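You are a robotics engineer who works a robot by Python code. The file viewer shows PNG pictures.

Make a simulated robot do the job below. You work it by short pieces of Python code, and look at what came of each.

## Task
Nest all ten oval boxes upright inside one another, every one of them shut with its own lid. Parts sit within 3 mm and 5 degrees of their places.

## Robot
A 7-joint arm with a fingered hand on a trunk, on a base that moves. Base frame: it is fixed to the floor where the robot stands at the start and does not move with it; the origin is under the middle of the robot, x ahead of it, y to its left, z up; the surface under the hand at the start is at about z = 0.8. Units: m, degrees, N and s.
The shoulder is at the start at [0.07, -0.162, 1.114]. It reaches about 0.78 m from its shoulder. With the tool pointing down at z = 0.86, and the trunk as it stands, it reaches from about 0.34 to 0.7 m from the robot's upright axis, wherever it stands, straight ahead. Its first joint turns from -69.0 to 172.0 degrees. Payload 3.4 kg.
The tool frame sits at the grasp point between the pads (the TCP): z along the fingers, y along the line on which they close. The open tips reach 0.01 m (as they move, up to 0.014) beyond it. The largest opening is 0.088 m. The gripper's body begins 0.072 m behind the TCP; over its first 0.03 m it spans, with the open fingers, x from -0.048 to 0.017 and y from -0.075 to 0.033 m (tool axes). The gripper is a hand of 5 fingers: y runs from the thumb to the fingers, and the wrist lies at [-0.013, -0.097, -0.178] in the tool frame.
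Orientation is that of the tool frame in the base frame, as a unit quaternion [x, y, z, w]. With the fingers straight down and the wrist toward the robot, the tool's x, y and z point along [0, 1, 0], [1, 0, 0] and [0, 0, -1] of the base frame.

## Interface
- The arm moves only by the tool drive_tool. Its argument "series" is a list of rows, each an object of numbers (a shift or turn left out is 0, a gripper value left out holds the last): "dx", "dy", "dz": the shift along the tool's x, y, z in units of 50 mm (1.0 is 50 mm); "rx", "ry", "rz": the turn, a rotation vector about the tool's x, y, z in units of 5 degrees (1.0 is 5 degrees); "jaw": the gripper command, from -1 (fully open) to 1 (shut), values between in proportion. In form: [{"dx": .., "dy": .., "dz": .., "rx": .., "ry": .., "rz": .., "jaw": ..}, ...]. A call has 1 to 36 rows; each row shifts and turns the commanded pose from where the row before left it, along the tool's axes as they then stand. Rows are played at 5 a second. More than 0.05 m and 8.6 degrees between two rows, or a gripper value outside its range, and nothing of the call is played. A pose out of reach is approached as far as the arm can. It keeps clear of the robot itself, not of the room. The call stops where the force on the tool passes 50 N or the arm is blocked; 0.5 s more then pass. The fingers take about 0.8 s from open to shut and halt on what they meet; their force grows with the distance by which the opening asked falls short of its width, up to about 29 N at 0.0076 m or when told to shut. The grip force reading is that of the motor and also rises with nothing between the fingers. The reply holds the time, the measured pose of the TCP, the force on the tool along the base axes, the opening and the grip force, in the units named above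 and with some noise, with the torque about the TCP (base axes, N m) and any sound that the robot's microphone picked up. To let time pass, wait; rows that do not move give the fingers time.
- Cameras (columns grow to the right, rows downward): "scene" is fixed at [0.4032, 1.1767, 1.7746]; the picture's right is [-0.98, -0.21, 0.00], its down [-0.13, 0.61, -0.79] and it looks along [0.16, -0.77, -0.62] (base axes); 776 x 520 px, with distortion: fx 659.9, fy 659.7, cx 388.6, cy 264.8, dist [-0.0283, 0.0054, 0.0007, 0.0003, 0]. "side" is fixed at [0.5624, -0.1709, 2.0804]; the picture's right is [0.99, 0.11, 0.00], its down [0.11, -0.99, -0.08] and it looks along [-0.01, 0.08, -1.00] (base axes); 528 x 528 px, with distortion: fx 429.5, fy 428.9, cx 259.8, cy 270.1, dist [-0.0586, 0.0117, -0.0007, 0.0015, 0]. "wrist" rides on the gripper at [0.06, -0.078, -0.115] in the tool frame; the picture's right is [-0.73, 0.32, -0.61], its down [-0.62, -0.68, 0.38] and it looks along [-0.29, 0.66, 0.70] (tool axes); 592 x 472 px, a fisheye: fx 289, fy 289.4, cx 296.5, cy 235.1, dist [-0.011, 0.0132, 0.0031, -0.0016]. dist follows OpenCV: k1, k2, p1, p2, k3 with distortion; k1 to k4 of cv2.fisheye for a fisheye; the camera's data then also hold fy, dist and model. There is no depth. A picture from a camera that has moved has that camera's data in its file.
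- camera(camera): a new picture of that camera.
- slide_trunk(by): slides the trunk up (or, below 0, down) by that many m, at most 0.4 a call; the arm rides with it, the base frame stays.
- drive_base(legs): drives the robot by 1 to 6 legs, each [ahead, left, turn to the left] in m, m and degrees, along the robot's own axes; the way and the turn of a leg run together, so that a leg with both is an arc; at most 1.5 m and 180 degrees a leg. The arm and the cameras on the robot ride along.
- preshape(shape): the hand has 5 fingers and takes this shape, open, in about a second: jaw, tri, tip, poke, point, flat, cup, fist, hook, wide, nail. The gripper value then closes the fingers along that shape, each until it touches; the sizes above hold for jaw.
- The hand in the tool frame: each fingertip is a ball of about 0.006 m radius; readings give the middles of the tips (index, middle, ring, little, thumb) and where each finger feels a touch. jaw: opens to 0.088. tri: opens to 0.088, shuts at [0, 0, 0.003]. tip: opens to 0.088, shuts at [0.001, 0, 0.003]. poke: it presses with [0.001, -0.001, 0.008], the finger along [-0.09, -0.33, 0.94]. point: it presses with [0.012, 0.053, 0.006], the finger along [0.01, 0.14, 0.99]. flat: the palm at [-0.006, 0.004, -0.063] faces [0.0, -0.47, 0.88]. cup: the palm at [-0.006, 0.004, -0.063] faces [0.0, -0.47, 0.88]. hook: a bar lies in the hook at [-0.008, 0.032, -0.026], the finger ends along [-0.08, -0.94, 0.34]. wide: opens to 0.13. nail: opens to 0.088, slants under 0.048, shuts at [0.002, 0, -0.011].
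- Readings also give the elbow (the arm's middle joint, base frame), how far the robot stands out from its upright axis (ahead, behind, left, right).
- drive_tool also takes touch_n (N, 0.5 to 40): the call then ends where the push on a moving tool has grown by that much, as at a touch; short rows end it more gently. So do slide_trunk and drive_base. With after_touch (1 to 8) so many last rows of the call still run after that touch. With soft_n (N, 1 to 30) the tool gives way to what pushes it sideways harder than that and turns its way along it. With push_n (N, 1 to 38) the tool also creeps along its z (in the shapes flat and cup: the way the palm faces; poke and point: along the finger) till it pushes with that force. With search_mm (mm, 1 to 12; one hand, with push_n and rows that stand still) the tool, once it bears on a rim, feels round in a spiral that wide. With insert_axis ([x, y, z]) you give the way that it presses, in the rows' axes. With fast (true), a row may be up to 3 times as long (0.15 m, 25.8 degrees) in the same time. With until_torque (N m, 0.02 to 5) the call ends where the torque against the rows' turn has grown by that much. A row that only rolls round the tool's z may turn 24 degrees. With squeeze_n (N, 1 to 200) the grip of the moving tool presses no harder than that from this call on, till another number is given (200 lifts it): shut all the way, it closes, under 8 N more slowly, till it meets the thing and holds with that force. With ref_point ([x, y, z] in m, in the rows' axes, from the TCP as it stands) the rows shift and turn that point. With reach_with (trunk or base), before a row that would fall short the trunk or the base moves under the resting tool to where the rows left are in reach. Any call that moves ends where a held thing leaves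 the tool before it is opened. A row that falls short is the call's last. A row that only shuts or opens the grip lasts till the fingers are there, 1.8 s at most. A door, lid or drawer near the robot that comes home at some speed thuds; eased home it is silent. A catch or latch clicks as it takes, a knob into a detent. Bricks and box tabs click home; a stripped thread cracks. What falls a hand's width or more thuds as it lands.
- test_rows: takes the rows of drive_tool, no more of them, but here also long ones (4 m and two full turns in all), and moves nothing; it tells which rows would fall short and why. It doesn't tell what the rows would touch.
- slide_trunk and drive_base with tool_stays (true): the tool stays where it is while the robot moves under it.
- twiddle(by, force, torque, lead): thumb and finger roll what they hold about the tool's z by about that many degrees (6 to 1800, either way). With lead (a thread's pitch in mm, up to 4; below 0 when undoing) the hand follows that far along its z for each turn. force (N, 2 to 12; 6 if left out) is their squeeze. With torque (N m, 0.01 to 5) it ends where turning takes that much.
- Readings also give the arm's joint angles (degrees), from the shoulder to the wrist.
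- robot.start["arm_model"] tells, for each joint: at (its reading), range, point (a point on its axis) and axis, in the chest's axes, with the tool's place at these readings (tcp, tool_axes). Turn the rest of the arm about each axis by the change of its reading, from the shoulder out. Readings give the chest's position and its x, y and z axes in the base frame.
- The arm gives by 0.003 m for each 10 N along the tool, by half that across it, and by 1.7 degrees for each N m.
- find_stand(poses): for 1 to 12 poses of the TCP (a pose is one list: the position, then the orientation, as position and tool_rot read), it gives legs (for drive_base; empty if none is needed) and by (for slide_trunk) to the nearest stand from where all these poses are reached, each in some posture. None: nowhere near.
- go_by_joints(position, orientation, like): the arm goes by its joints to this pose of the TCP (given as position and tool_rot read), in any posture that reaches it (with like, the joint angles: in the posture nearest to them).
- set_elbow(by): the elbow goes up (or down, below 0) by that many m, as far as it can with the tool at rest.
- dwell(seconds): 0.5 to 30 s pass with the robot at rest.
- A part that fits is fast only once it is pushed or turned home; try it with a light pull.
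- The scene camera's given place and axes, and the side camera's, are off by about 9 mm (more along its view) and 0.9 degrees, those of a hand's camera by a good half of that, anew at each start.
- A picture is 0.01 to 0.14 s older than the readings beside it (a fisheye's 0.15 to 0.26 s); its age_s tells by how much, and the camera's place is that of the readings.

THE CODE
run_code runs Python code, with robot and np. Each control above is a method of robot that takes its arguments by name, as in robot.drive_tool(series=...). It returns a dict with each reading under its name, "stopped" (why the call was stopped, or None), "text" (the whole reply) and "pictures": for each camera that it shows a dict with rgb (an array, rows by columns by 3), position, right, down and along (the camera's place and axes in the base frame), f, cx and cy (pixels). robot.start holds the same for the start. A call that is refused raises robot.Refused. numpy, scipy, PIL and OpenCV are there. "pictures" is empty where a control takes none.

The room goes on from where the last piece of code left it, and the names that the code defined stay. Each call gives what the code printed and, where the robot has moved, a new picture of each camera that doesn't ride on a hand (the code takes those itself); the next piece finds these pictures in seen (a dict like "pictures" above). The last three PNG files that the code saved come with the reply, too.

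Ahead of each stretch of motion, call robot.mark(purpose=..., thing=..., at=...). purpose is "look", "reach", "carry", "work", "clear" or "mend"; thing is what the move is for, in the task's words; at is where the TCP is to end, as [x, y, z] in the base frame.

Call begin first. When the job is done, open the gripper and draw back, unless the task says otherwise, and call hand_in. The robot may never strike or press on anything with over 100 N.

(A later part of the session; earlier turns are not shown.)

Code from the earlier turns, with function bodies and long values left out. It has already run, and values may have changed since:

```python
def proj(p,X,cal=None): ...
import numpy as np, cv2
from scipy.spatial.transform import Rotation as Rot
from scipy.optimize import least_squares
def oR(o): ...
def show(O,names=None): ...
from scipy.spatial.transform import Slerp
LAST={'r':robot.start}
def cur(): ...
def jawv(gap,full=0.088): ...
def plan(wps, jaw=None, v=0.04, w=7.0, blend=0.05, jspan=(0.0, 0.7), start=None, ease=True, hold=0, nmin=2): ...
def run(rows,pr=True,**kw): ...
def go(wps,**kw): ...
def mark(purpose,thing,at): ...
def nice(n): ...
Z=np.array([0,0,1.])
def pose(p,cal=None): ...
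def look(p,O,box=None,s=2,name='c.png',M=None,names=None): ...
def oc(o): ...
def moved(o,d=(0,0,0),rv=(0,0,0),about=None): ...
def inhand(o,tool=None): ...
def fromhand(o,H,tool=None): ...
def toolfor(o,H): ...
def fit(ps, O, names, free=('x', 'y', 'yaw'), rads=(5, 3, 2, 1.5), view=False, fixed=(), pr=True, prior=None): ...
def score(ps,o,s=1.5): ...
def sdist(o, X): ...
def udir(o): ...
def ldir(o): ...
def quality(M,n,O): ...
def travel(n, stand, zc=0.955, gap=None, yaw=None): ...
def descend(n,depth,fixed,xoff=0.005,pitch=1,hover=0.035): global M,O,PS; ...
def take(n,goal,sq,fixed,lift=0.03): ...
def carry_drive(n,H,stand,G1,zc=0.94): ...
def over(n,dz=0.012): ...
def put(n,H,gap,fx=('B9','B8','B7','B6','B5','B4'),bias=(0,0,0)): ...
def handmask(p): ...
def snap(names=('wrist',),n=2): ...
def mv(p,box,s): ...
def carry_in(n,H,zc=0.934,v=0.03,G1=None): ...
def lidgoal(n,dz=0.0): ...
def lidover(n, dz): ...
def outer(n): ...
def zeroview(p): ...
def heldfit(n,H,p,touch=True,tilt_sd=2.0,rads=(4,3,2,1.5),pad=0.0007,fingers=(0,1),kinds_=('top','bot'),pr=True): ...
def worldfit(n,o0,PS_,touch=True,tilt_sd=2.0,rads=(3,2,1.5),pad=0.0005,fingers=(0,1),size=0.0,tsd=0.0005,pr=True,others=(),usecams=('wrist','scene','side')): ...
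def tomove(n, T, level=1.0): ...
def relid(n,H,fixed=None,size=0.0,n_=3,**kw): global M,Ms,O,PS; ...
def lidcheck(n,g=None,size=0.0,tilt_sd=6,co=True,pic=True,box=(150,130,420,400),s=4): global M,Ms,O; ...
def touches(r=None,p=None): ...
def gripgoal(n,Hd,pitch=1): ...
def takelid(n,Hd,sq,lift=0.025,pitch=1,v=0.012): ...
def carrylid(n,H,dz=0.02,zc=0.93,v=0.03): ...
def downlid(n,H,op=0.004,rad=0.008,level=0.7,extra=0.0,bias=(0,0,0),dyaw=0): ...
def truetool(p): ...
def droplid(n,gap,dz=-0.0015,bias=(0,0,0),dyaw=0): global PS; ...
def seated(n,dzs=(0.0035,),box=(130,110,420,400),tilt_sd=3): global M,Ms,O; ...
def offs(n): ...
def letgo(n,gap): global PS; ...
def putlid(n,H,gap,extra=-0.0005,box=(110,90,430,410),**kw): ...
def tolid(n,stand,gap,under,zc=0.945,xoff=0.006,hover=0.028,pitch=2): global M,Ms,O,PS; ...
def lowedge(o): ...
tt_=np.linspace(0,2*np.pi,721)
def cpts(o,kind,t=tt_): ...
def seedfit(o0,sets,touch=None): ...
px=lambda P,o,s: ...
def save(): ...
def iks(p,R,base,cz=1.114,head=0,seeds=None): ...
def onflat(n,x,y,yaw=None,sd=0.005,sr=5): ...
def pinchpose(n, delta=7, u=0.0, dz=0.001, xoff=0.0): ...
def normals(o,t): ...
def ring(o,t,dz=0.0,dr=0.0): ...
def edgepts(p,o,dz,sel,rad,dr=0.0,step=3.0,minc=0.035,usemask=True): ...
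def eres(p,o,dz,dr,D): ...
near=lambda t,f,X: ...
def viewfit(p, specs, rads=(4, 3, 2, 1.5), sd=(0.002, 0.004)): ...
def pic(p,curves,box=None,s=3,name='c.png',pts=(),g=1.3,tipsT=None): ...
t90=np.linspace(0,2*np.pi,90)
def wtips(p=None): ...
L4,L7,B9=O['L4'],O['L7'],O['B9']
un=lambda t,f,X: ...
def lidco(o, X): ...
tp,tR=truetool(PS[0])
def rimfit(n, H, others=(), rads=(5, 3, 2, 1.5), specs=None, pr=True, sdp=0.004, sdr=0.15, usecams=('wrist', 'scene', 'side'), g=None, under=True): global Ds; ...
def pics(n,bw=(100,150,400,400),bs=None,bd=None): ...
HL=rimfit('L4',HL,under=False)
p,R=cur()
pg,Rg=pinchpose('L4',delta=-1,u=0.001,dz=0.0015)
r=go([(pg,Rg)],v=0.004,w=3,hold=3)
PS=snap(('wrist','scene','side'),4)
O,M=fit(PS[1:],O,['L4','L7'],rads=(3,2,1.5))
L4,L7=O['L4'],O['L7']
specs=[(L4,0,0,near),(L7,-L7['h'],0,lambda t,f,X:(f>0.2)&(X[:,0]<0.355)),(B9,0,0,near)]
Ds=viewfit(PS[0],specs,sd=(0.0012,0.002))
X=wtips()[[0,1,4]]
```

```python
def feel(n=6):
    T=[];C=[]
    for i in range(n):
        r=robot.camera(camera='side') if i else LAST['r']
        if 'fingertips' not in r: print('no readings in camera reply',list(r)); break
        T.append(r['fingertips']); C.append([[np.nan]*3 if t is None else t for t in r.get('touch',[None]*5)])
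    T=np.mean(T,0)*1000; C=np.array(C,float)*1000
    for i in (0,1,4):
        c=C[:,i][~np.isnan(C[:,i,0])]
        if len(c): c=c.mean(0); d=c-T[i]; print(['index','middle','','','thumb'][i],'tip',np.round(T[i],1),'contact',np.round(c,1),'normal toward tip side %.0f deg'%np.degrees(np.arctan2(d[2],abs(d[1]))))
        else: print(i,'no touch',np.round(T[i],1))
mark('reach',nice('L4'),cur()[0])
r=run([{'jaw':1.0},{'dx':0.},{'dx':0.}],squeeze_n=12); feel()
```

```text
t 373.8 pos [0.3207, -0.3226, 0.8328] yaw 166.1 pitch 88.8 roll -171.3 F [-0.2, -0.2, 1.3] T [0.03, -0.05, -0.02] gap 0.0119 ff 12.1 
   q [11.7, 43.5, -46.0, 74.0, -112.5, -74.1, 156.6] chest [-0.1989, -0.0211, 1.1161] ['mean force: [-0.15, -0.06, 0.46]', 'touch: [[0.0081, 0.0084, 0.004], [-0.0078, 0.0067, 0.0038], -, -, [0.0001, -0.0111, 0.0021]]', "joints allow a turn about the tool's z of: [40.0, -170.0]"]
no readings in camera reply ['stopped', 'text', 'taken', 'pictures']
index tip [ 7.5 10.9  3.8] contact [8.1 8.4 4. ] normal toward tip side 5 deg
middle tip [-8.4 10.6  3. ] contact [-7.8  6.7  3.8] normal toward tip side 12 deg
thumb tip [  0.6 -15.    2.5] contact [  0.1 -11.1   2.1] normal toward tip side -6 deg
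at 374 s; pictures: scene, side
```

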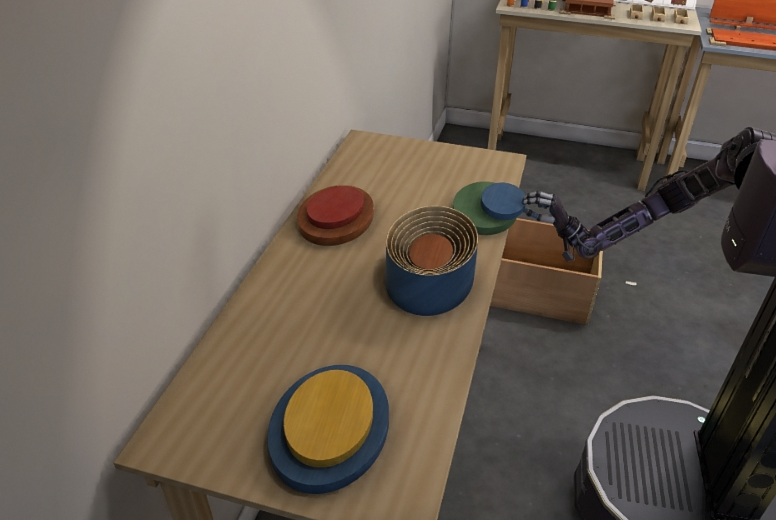

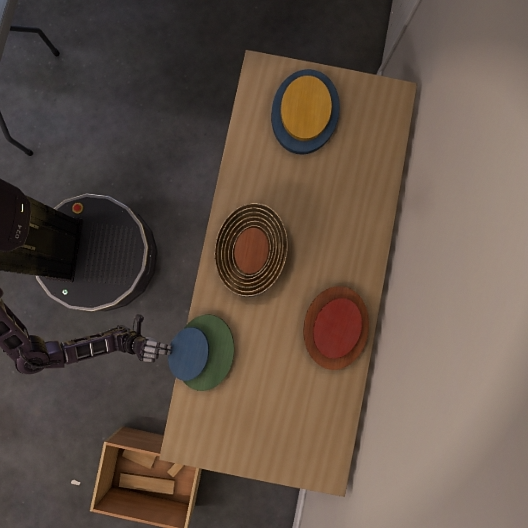

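```python
PS=snap(('wrist','scene','side'),2); PS[0]['d']=np.zeros(6); PS[0].pop('_R',None)
HL=inhand(O['L4'],truetool(PS[0]))
p,R=cur(); mark('carry',nice('L4'),p+0.02*Z)
r=go([(p+0.022*Z,R)],v=0.007,hold=3); feel(1)
PS=snap(('wrist','scene','side'),3)
viewfit(PS[0],[(L7,-L7['h'],0,lambda t,f,X:(f>0.2)&(X[:,0]<0.355)),(B9,0,0,near)],sd=(0.0007,0.001),rads=(2,1.5))
HL=rimfit('L4',HL,under=False,rads=(8,5,3,2,1.5)); pics('L4')
```

```text
t 375.5 pos [0.3212, -0.3222, 0.8535] yaw 177.5 pitch 88.6 roll 177.5 F [-0.2, -0.6, -0.4] T [0.02, -0.01, -0.01] gap 0.0118 ff 11.4 
   q [8.6, 44.5, -39.9, 80.2, -113.5, -69.5, 154.5] chest [-0.1975, -0.0201, 1.1155] ['mean force: [-0.01, 0.44, -0.39]', 'touch: [[0.007, 0.0072, 0.0034], [-0.0077, 0.0066, 0.0046], -, -, [-0.0005, -0.0107, 0.002]]', "joints allow a turn about the tool's z of: [200.0, -170.0]"]
index tip [ 7.5 10.9  3.8] contact [7.  7.2 3.4] normal toward tip side -6 deg
middle tip [-8.4 11.2  4. ] contact [-7.7  6.6  4.6] normal toward tip side 7 deg
thumb tip [  0.6 -15.    2.5] contact [ -0.5 -10.7   2. ] normal toward tip side -7 deg
view [-0.5  0.1 -0.8  0.2 -0.5 -0.4] [(71, 0.11), (51, 0.03)]
wr/top:32(0.68) wr/bot:38(0.16) sc/top:75(0.16) sc/bot:25(0.10) si/top:91(0.20)
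L4 x 0.3802 y -0.3268 z 0.8609 yaw 84.5  len 155.3 wid 115.9 h 18.5 tilt 0.9 -1.0
lid normal in hand: tool dips -0.4 below the lid plane, roll -0.9 touch [[7.4, 2.6, 18.8], [-7.3, 4.1, 18.4], [-0.4, 2.0, 1.0]]
at 376 s; pictures: scene, side, c.png, b.png, a.png
```

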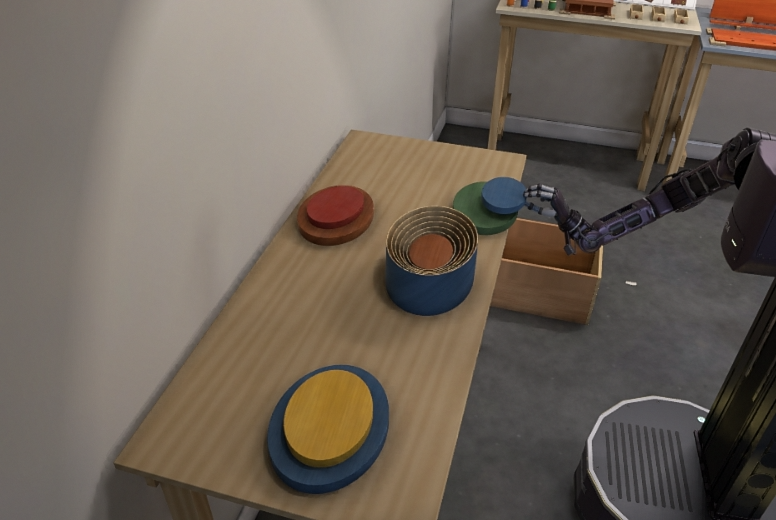

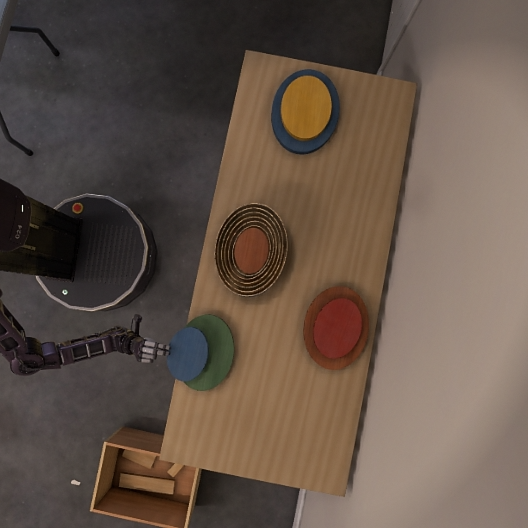

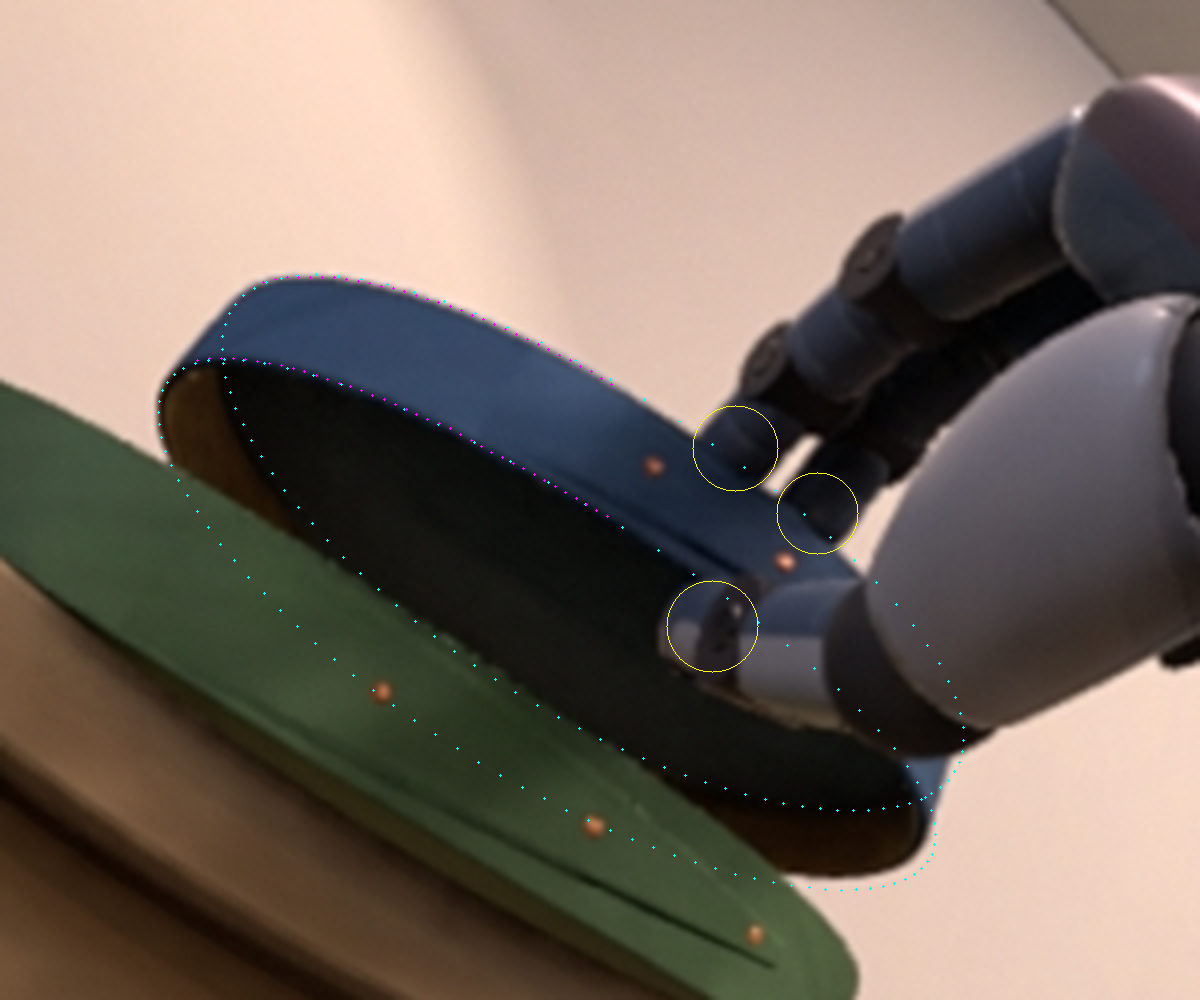

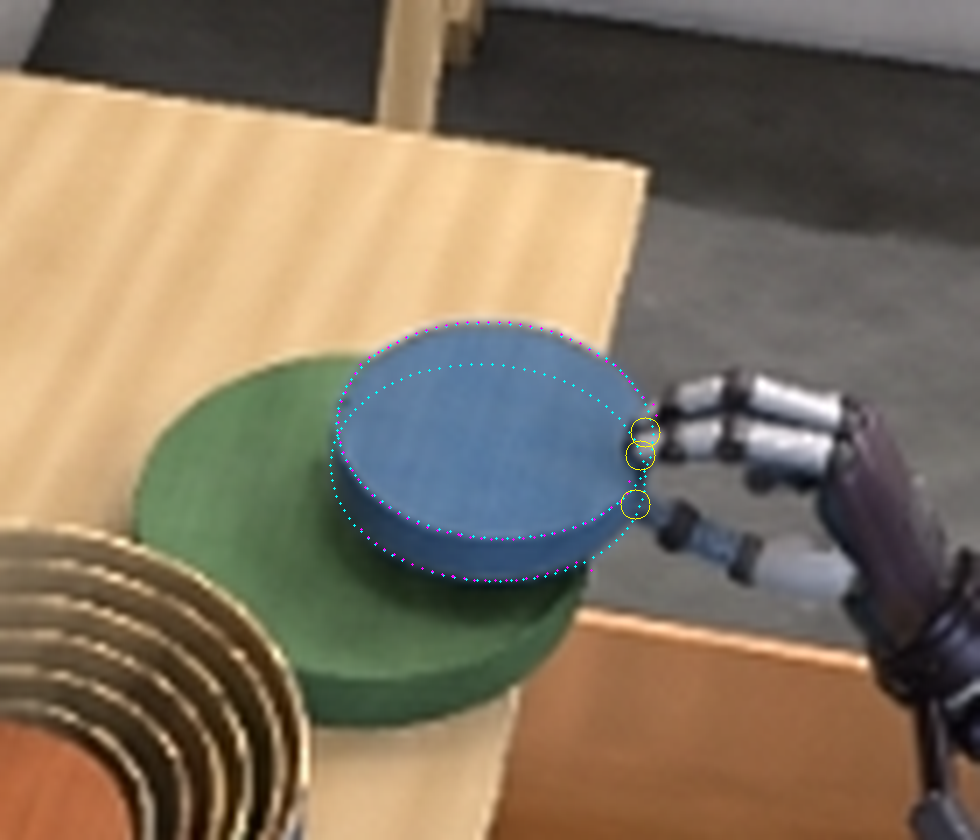

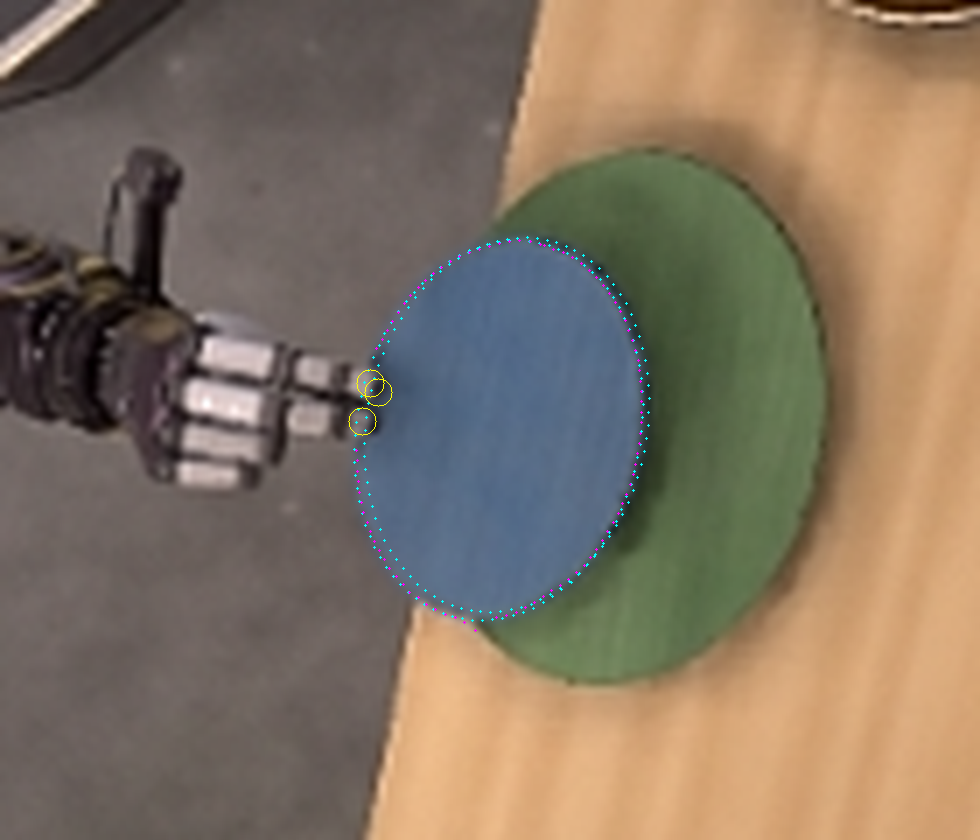

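```python
def hookpose(n,th,dip=0.0,out=0.0005,dl=0.0,tb=0.0025):
    b=O['B'+n[1]]; ud=udir(b); o=lidgoal(n); ax=np.cross(Z,ud)
    o=moved(o,rv=ax*np.radians(th),about=oc(o)); Rm=oR(o); s=np.sign(Rm[:,1]@ud)
    c=oc(o)+Rm@np.array([0,s*(o['b']-tb),-o['h']])
    return moved(o,d=oc(b)+ud*(b['b']+out)-dip*Z+ldir(b)*dl-c)
def handballs(op=0.0):
    t=np.array(LAST['r']['fingertips'])[4]; dy=t[1]+0.015-op
    P=[(t+[0,-op,0],0.0078),((0,-0.020+dy*0.85,-0.0095),0.008),((0,-0.027+dy*0.5,-0.034),0.0105),((0,-0.027,-0.072),0.013),((-0.012,-0.055,-0.1),0.022),((-0.013,-0.097,-0.178),0.045)]
    B=[]
    for (a,ra),(b,rb) in zip(P[:-1],P[1:]):
        for s in np.linspace(0,1,7): B.append((*((1-s)*np.array(a)+s*np.array(b)),(1-s)*ra+s*rb))
    for s in np.linspace(0,1,5): B.append((*((1-s)*np.array([0.06,-0.08,-0.118])+s*np.array([0.01,-0.09,-0.15])),0.022-0.012*min(1,2*s)))
    return np.array(B)
def clearance(p,R,names,op=0.0):
    B=handballs(op); X=p+B[:,:3]@R.T; best=(9,None)
    for m in names:
        b=O[m]; d=sdist(b,X)[0]+0.00125; dz=np.maximum(X[:,2]-b['z'],0); c=np.hypot(np.maximum(np.abs(d)-0.00125,0),dz)-B[:,3]
        if c.min()<best[0]: best=(round(float(c.min()),4),m,np.round(B[c.argmin(),:3],3).tolist())
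    return best
for th in (22,24,26,28):
    pT,RT=toolfor(hookpose('L4',th),HL); print(th,np.round(pT,4),clearance(pT,RT,outer('L4')),clearance(pT,RT,outer('L4'),0.004))
TH=26
pT,RT=toolfor(moved(hookpose('L4',TH),0.014*Z),HL); p,R=cur()
mix=lambda s:Slerp([0,1],Rot.from_matrix([R,RT]))(s).as_matrix()
wp=[(np.array([0.35,-0.318,0.915]),mix(0.15)),(np.array([0.435,-0.24,0.995]),mix(0.6)),(np.r_[pT[:2],0.992],RT),(pT,RT)]
rows=plan(wp,v=[0.018,0.026,0.028,0.014],w=3,blend=0.03); print(len(rows)); t=robot.test_rows(series=rows)['text']; print(t[:300])
if t.startswith('every row'):
    mark('carry',nice('L4'),pT-0.014*Z)
    r=go(wp,v=[0.018,0.026,0.028,0.014],w=3,blend=0.03,hold=3); feel(1)
    PS=snap(('wrist','scene','side'),3)
    O['L4']=fromhand(O['L4'],HL); Ds=[]
    look(PS[0],O,None,2,'c.png',None,names=['L4','B4','B9'])
    pic(PS[1],[ring(O['L4'],t90)],(370,180,530,320),7,'b.png'); pic(PS[2],[ring(O['L4'],t90)],(180,190,310,310),8,'a.png',g=1.7)
```

```text
22 [ 0.4816 -0.0072  0.9349] (0.0009, 'B9', [0.0, -0.027, -0.04]) (-0.0008, 'B9', [0.0, -0.029, -0.04])
24 [ 0.4835 -0.0074  0.9384] (0.0063, 'B9', [0.0, -0.027, -0.04]) (0.0046, 'B9', [0.0, -0.029, -0.04])
26 [ 0.4856 -0.0077  0.9418] (0.0117, 'B9', [0.0, -0.027, -0.04]) (0.01, 'B9', [0.0, -0.029, -0.04])
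28 [ 0.4877 -0.0079  0.9451] (0.0171, 'B9', [0.0, -0.027, -0.04]) (0.0154, 'B9', [0.0, -0.029, -0.034])
21
every row is in reach
fingertips at the last pose, as now bent (base frame): [[0.494, -0.002, 0.963], [0.492, -0.017, 0.963], [0.432, -0.024, 0.976], [0.427, -0.033, 0.976], [0.48, -0.008, 0.941]]
t 380.4 pos [0.4849, -0.0073, 0.9557] yaw -4.0 pitch 64.5 roll -1.7 F [-0.7, 0.1, 3.3] T [-0.03, -0.13, -0.02] gap 0.0052 ff 12.4 
   q [42.9, 4.5, -48.7, 78.6, -58.6, -52.0, 79.5] chest [-0.1977, -0.0193, 1.1152] ['mean force: [-0.37, 0.06, 2.6]', 'touch: [[0.0072, 0.0037, 0.0025], [-0.0061, 0.0016, 0.0006], -, -, [0.002, -0.0109, -0.0181]]', "joints allow a turn about the tool's z of: [50.0, -110.0]"]
index tip [6.5 4.9 3. ] contact [7.2 3.7 2.5] normal toward tip side -23 deg
middle tip [-7.1  6.2  2.9] contact [-6.1  1.6  0.6] normal toward tip side -27 deg
thumb tip [ 2.3 -5.9  1. ] contact [  2.  -10.9 -18.1] normal toward tip side -75 deg
at 380 s; pictures: scene, side, c.png, b.png, a.png
```

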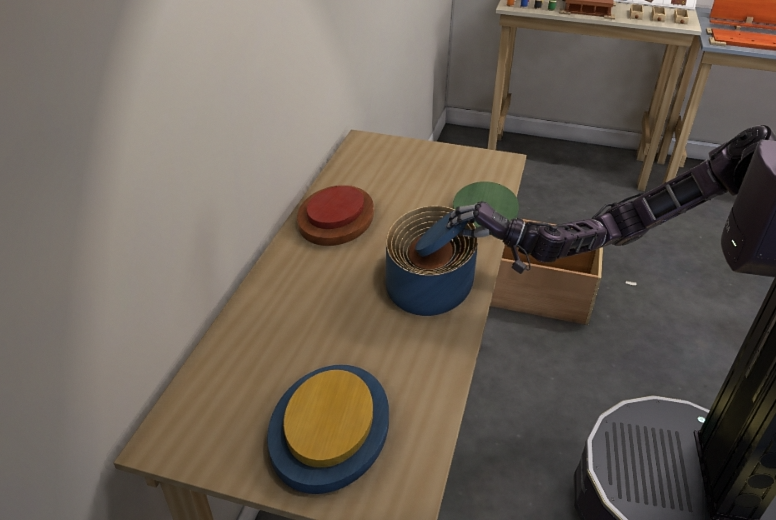

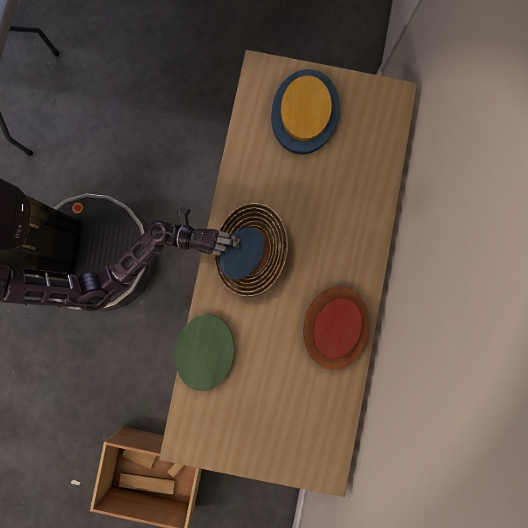

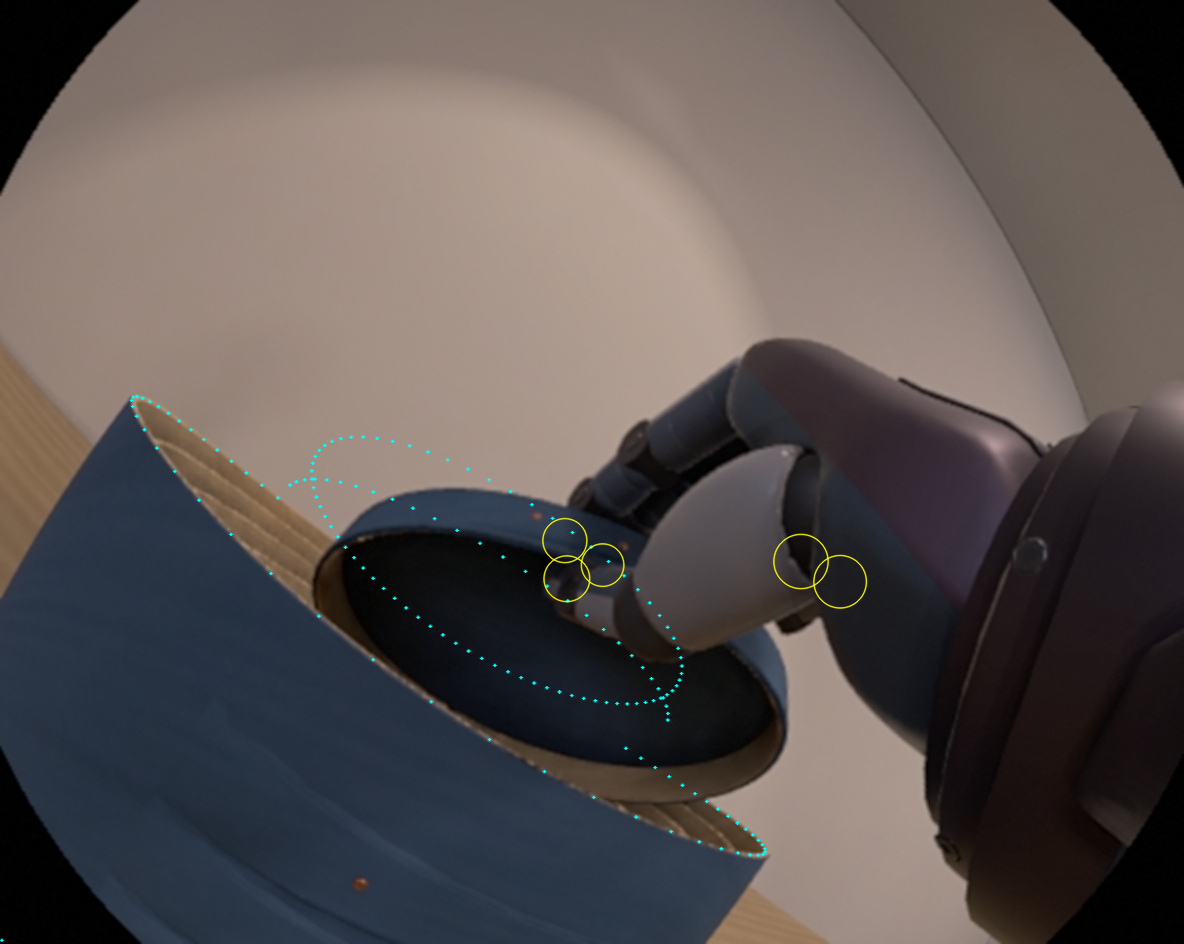

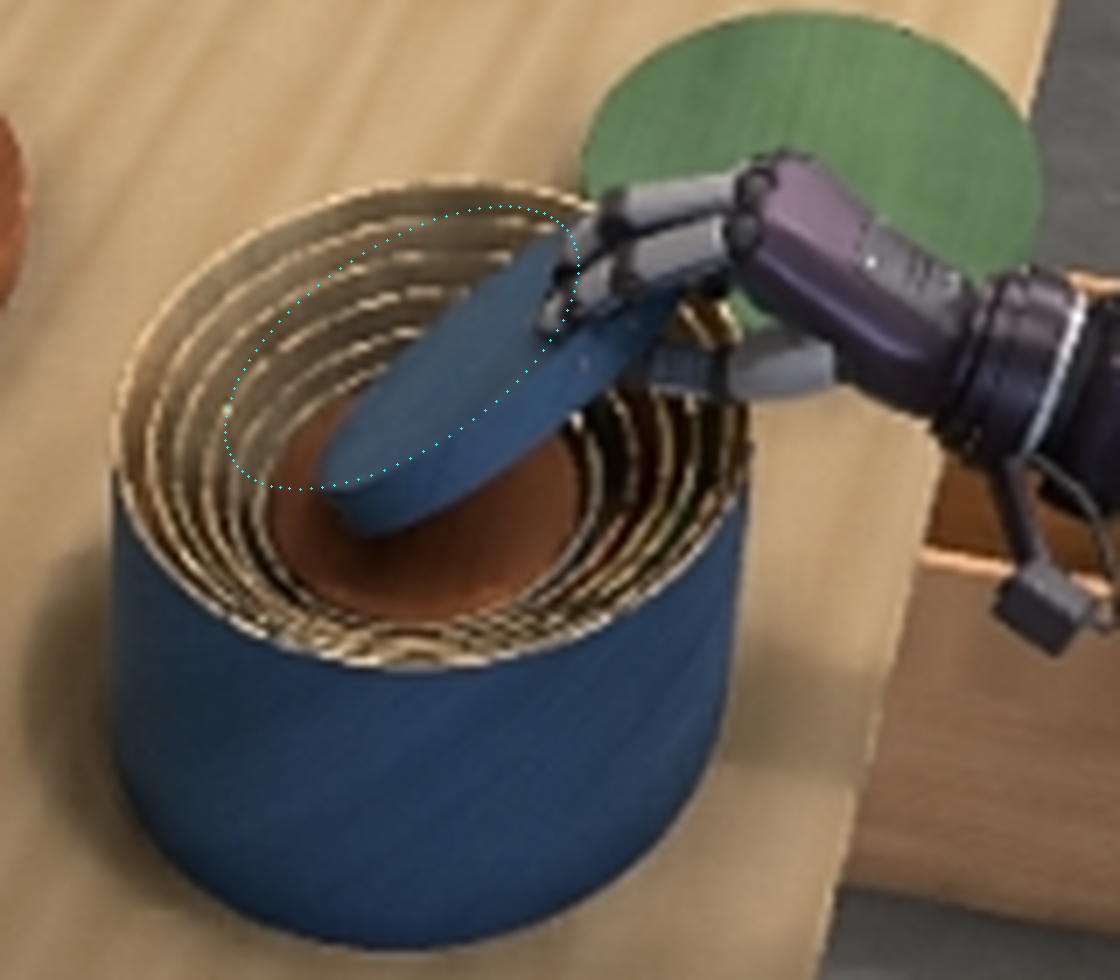

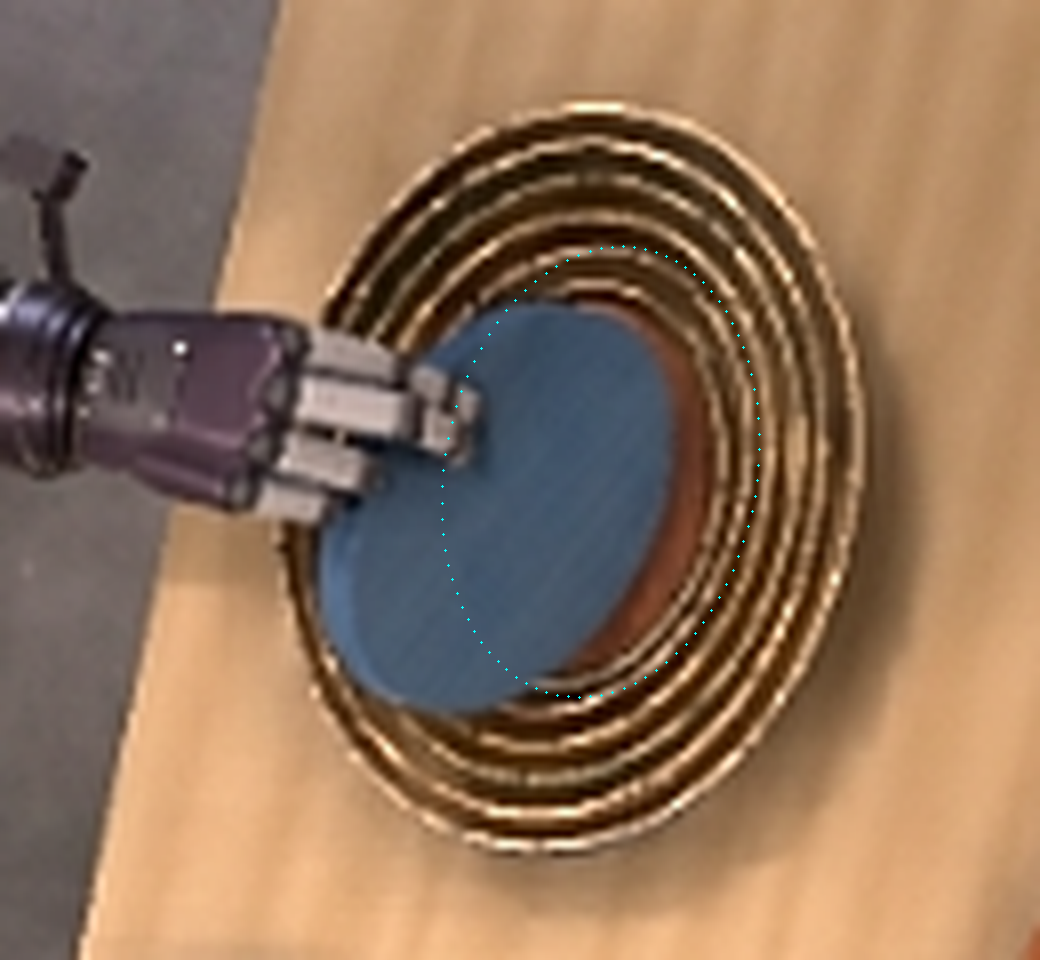

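```python
Wt=px([(380,503),(450,489),(530,497),(590,517),(775,650)],(0,0),2)
Wb=px([(345,543),(400,530),(470,533),(540,546),(314,590),(328,625),(640,802),(700,799),(760,779),(786,740)],(0,0),2)
St=px([(540,300),(620,318),(665,380),(672,450),(650,540),(590,640),(520,697),(440,712),(372,670),(350,580)],(180,190),8)
Ct=px([(325,480),(350,410),(420,335),(500,265),(350,492),(450,440),(530,365)],(370,180),7); Cb=px([(370,537),(450,500),(560,420)],(370,180),7)
B9=O['B9']
viewfit(PS[0],[(B9,0.0,-0.0005,lambda t,f,X:(f>0.2))],sd=(0.0008,0.001),rads=(2,1.5))
tl=truetool(PS[0]); g=moved(moved(O['L4'],rv=np.cross(Z,udir(O['B4']))*np.radians(20),about=tl[0]),d=-0.02*tl[1][:,2],rv=(0,0,np.radians(-15)),about=tl[0])
g=seedfit(g,[(PS[0],'top',Wt),(PS[0],'bot',Wb),(PS[2],'top',St),(PS[1],'top',Ct),(PS[1],'bot',Cb)]); show({'L4':g},['L4'])
HL=rimfit('L4',None,g=g,rads=(2,1.5,1.5),sdp=0.01)
o=O['L4']; X=ring(o,tt_,-o['h']); print('lowest',X[X[:,2].argmin()],'normal',oR(o)[:,2],'long',oR(o)[:,0],'tips',lidco(o,wtips()).tolist()); print(HL)
pics('L4',bw=(130,200,420,430))
```

```text
view [-0.6 -0.3  0.1  0.5 -0.1 -0.6] [(91, 0.11)]
seed cost 13.122638079553532
L4 x 0.5126 y -0.0328 z 0.9324 yaw 63.4  len 155.3 wid 115.9 h 18.5 tilt 7.7 40.1
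wr/top:24(0.16) wr/bot:68(0.28) sc/top:67(0.37) sc/bot:34(0.18) si/top:74(0.52)
L4 x 0.5124 y -0.0303 z 0.9321 yaw 56.1  len 155.3 wid 115.9 h 18.5 tilt 9.2 39.8
lid normal in hand: tool dips -15.1 below the lid plane, roll -5.5 touch [[8.9, 7.7, 18.6], [-3.8, 9.8, 17.4], [-4.5, -8.4, -0.3]]
lowest [ 0.54878231 -0.02386941  0.87840857] normal [ 0.63660086 -0.14747633  0.75696108] long [ 0.47389829  0.84916544 -0.23310612] tips [[8.5, 8.6, 20.0], [-3.8, 13.0, 22.5], [-41.8, -26.2, -1.0], [-52.5, -28.3, -1.7], [4.2, 5.4, 9.5]]
(array([-0.0205579 , -0.00858033,  0.03717958]), array([[ 0.89386881,  0.43800627, -0.09565072],
       [-0.0320561 ,  0.27524479,  0.96083959],
       [ 0.44718113, -0.85579835,  0.2600735 ]]))
at 380 s; pictures: c.png, b.png, a.png
```

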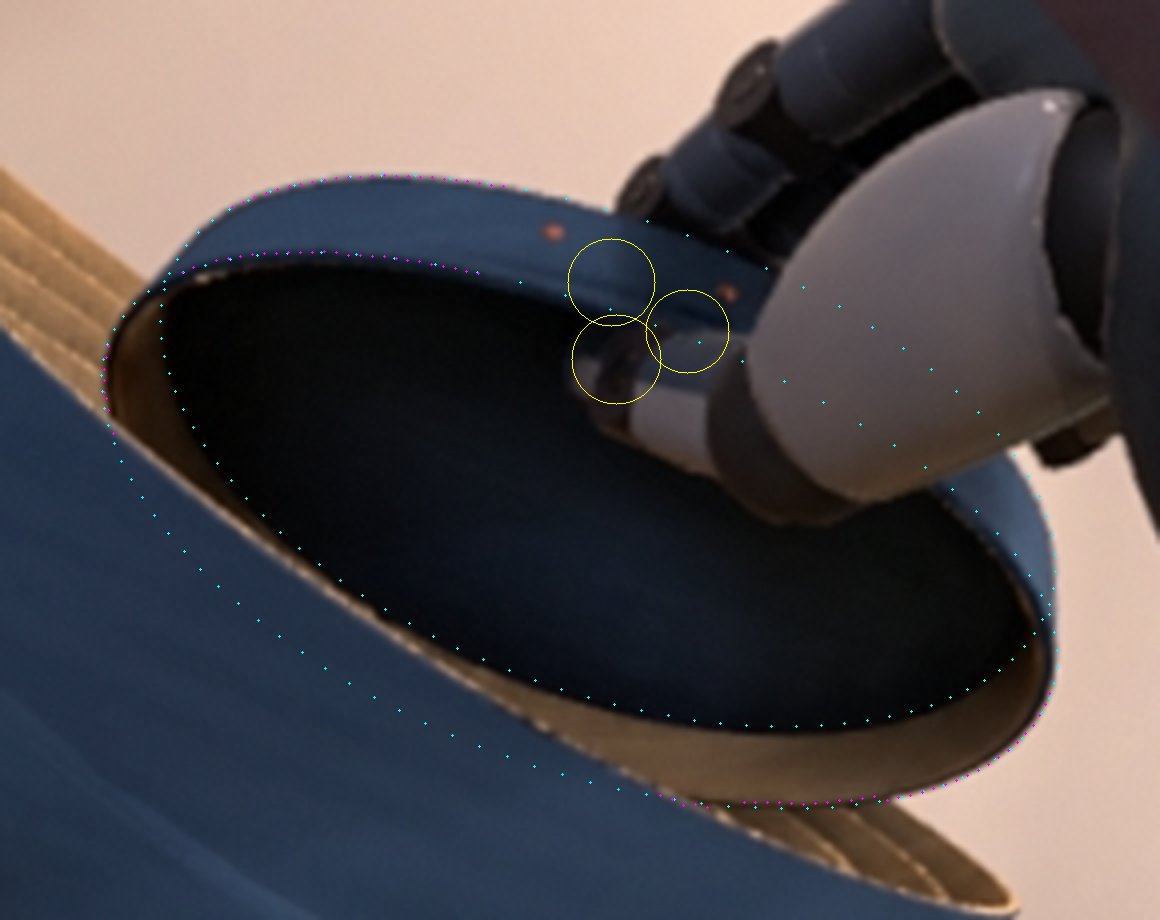

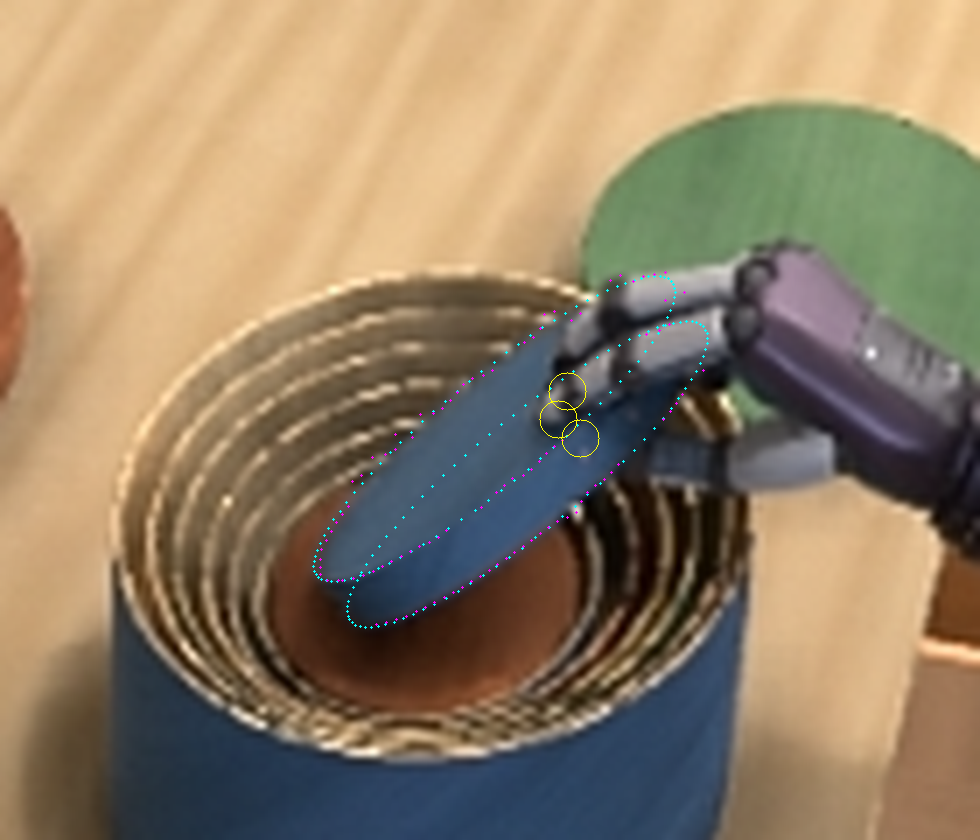

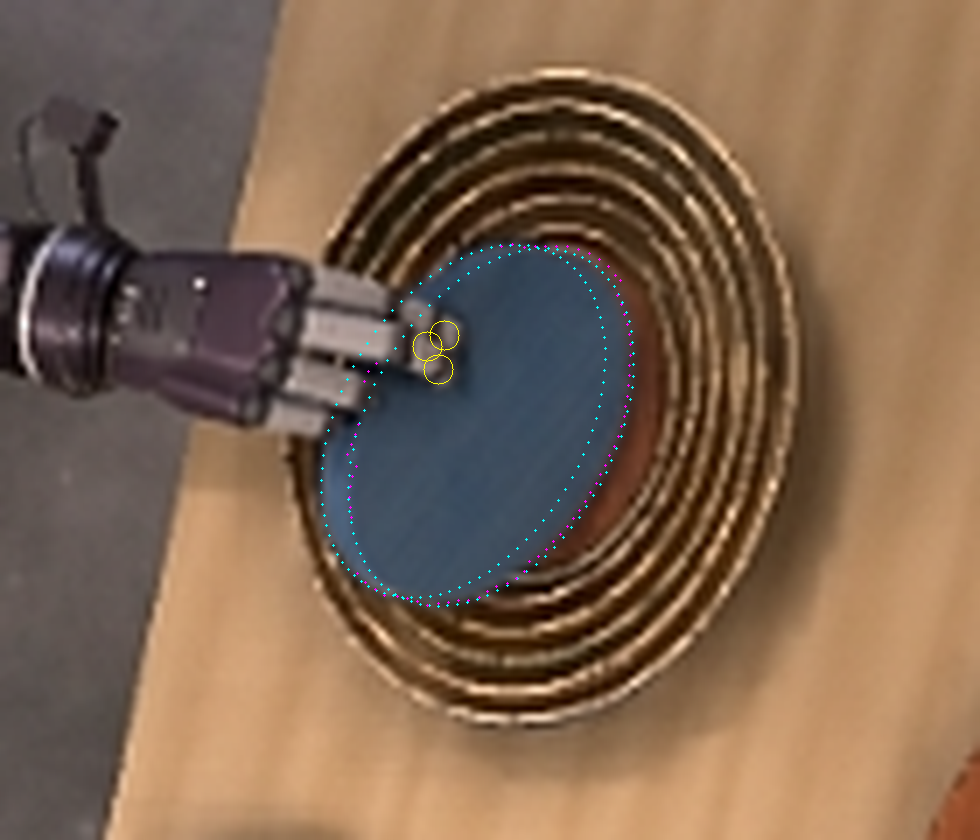

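```python
Q,Mq=fit(PS[1:],O,['B4','B5','B6','B7','B8','B9'],rads=(1.5,1.2,1.2))
def sagged(H,deg,n):
    # in-hand pose after the lid has sagged by deg about the pinch
    o=fromhand(O[n],H,(np.zeros(3),np.eye(3))); Rm=oR(o); out=oc(o)-(oc(o)@Rm[:,2])*Rm[:,2]; ax=np.cross(Rm[:,2],out/np.linalg.norm(out))
    D=Rot.from_rotvec(ax*np.radians(deg)).as_matrix(); piv=np.array([0,0,0.002]); return (piv+D@(H[0]-piv),D@H[1])
def ypr(R): z=R[:,2]; return 'tool z: heading %.0f, dip %.0f; x-axis rise %.0f'%(np.degrees(np.arctan2(z[1],z[0])),np.degrees(np.arcsin(-z[2])),np.degrees(np.arcsin(R[2,0])))
for sag,th in [(0,42),(10,42),(15,42),(20,45),(0,35),(-10,30),(-20,26)]:
    H2=sagged(HL,sag,'L4'); pT,RT=toolfor(hookpose('L4',th,out=-0.002),H2); print(sag,th,np.round(pT,4),ypr(RT),clearance(pT,RT,outer('L4')))
print(ypr(cur()[1]))
```

```text
sc/B4/rim:24(0.24) sc/B5/rim:27(0.14) sc/B6/rim:36(0.08) sc/B7/rim:33(0.08) sc/B8/rim:41(0.18) sc/B9/rim:68(0.17) sc/B9/bot:39(0.06) si/B4/rim:24(0.12) si/B5/rim:33(0.08) si/B6/rim:44(0.08) si/B7/rim:53(0.06) si/B8/rim:65(0.09) si/B9/rim:77(0.14)
B4 x 0.5276 y -0.0119 z 0.8814 yaw 83.4  len 147.5 wid 107.5 h 61.1 tilt 0.0 0.0
B5 x 0.5264 y -0.0120 z 0.8878 yaw 80.8  len 170.4 wid 126.0 h 71.6 tilt 0.0 0.0
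B6 x 0.5257 y -0.0127 z 0.8941 yaw 83.0  len 193.4 wid 144.4 h 82.1 tilt 0.0 0.0
B7 x 0.5259 y -0.0127 z 0.9009 yaw 84.3  len 216.3 wid 162.9 h 92.7 tilt 0.0 0.0
B8 x 0.5255 y -0.0131 z 0.9072 yaw 85.4  len 239.2 wid 181.3 h 103.2 tilt 0.0 0.0
B9 x 0.5270 y -0.0130 z 0.9135 yaw 85.9  len 262.2 wid 199.8 h 113.7 tilt 0.0 0.0
0 42 [ 0.5169 -0.0099  0.9587] tool z: heading 23, dip 22; x-axis rise 13 (0.0144, 'B9', [-0.012, -0.055, -0.1])
10 42 [ 0.5168 -0.0099  0.9584] tool z: heading 21, dip 14; x-axis rise 8 (-0.0015, 'B9', [-0.012, -0.055, -0.1])
15 42 [ 0.5168 -0.0099  0.9582] tool z: heading 21, dip 9; x-axis rise 6 (-0.0085, 'B9', [-0.01, -0.05, -0.095])
20 45 [ 0.5208 -0.0104  0.9613] tool z: heading 21, dip 7; x-axis rise 5 (-0.0131, 'B9', [-0.012, -0.055, -0.1])
0 35 [ 0.508  -0.0089  0.9504] tool z: heading 21, dip 16; x-axis rise 10 (0.0035, 'B9', [-0.008, -0.046, -0.091])
-10 30 [ 0.5024 -0.0083  0.9441] tool z: heading 22, dip 20; x-axis rise 12 (0.0092, 'B9', [-0.006, -0.041, -0.086])
-20 26 [ 0.4984 -0.0078  0.9388] tool z: heading 23, dip 25; x-axis rise 15 (0.0146, 'B9', [-0.006, -0.041, -0.086])
tool z: heading -6, dip 25; x-axis rise -1
at 380 s; pictures: none, as the robot has not moved
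```

```python
for k in ('B4','B5','B6','B7','B8'):
    for f in ('x','y','yaw'): O[k][f]=0.5*(O[k][f]+Q[k][f])
H2=sagged(HL,13,'L4'); pT,RT=toolfor(moved(hookpose('L4',50,out=-0.016),0.007*Z),H2); print(pT,ypr(RT),clearance(pT,RT,outer('L4')))
p,R=cur(); tp,tR=truetool(PS[0]); pT=pT+(p-tp); mix=lambda s:Slerp([0,1],Rot.from_matrix([R,RT]))(s).as_matrix()
wp=[(p+[0.004,0,0.014],mix(0.3)),(pT,RT)]
t=robot.test_rows(series=plan(wp,v=0.007,w=4,blend=0.005))['text']; print(t[:200])
if t.startswith('every row'):
    mark('mend',nice('L4'),pT)
    r=go(wp,v=0.007,w=4,blend=0.005,hold=3); feel(1)
    PS=snap(('wrist','scene','side'),3)
    viewfit(PS[0],[(B9,0.0,-0.0005,lambda t,f,X:(f>0.2))],sd=(0.0008,0.001),rads=(2,1.5))
    best=None
    for sg in (0,6,12,18,24):
        g=fromhand(O['L4'],sagged(HL,sg,'L4'),truetool(PS[0])); s=score(PS,g) if False else None
        Hn=rimfit('L4',None,g=g,rads=(6,4,2,1.5),sdp=0.004,pr=False); sc=sum((np.abs(eres(p_,O['L4'],dz,dr,D))<0.4).sum() for p_,dz,dr,D in Ds); print(sg,sc)
        if best is None or sc>best[0]: best=(sc,O['L4'])
    H3=rimfit('L4',None,g=best[1],rads=(2,1.5,1.5),sdp=0.01)
    o=O['L4']; X=ring(o,tt_,-o['h']); print('lowest',X[X[:,2].argmin()],'normal',oR(o)[:,2],'long',oR(o)[:,0],'tips',lidco(o,wtips()[[0,1,4]]).tolist())
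    pics('L4',bw=(130,200,420,430))
```

```text
[ 0.51386474 -0.00921446  0.97335735] tool z: heading 22, dip 18; x-axis rise 11 (0.0205, 'B9', [-0.012, -0.055, -0.1])
every row is in reach
fingertips at the last pose, as now bent (base frame): [[0.516, -0.004, 0.978], [0.52, -0.017, 0.976], [0.47, -0.049, 0.982], [0.47, -0.06, 0.981], [0.512, -0.008, 0.967]]
t 383.4 pos [0.5147, -0.0105, 0.9722] yaw -10.6 pitch 68.6 roll 30.8 F [-0.2, 0.5, -0.2] T [-0.02, 0.02, 0.01] gap 0.0054 ff 11.9 
   q [45.8, 11.5, -45.0, 71.3, -76.0, -22.9, 119.8] chest [-0.1968, -0.0183, 1.1161] ['mean force: [-0.12, -0.04, -0.32]', 'touch: [[0.0069, 0.0018, 0.0025], [-0.008, 0.0006, 0.0004], -, -, [0.0007, -0.004, 0.002]]', "joints allow a turn about the tool's z of: [80.0, -140.0]"]
index tip [6.9 5.4 2.8] contact [6.9 1.8 2.5] normal toward tip side -5 deg
middle tip [-7.9  4.9  1.5] contact [-8.   0.6  0.4] normal toward tip side -14 deg
thumb tip [ 2.3 -5.9  1. ] contact [ 0.7 -4.   2. ] normal toward tip side 28 deg
view [0. 0. 0. 0. 0. 0.] []
0 138
6 140
12 165
18 100
24 61
wr/top:24(0.11) wr/bot:92(0.29) sc/top:73(0.24) sc/bot:32(0.36) si/top:49(0.97)
L4 x 0.5471 y -0.0173 z 0.9457 yaw 88.2  len 155.3 wid 115.9 h 18.5 tilt 2.6 42.4
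lid normal in hand: tool dips -20.4 below the lid plane, roll -6.3 touch [[12.8, 7.9, 19.7], [-1.8, 10.6, 19.6], [7.1, 7.9, 14.8]]
lowest [ 0.57715103 -0.02018499  0.89291524] normal [ 0.67469259 -0.04074881  0.73697317] long [0.03908583 0.99904641 0.01945665] tips [[12.8, 9.1, 23.2], [-1.4, 12.4, 24.0], [8.2, 6.4, 12.6]]
at 383 s; pictures: scene, side, c.png, b.png, a.png
```

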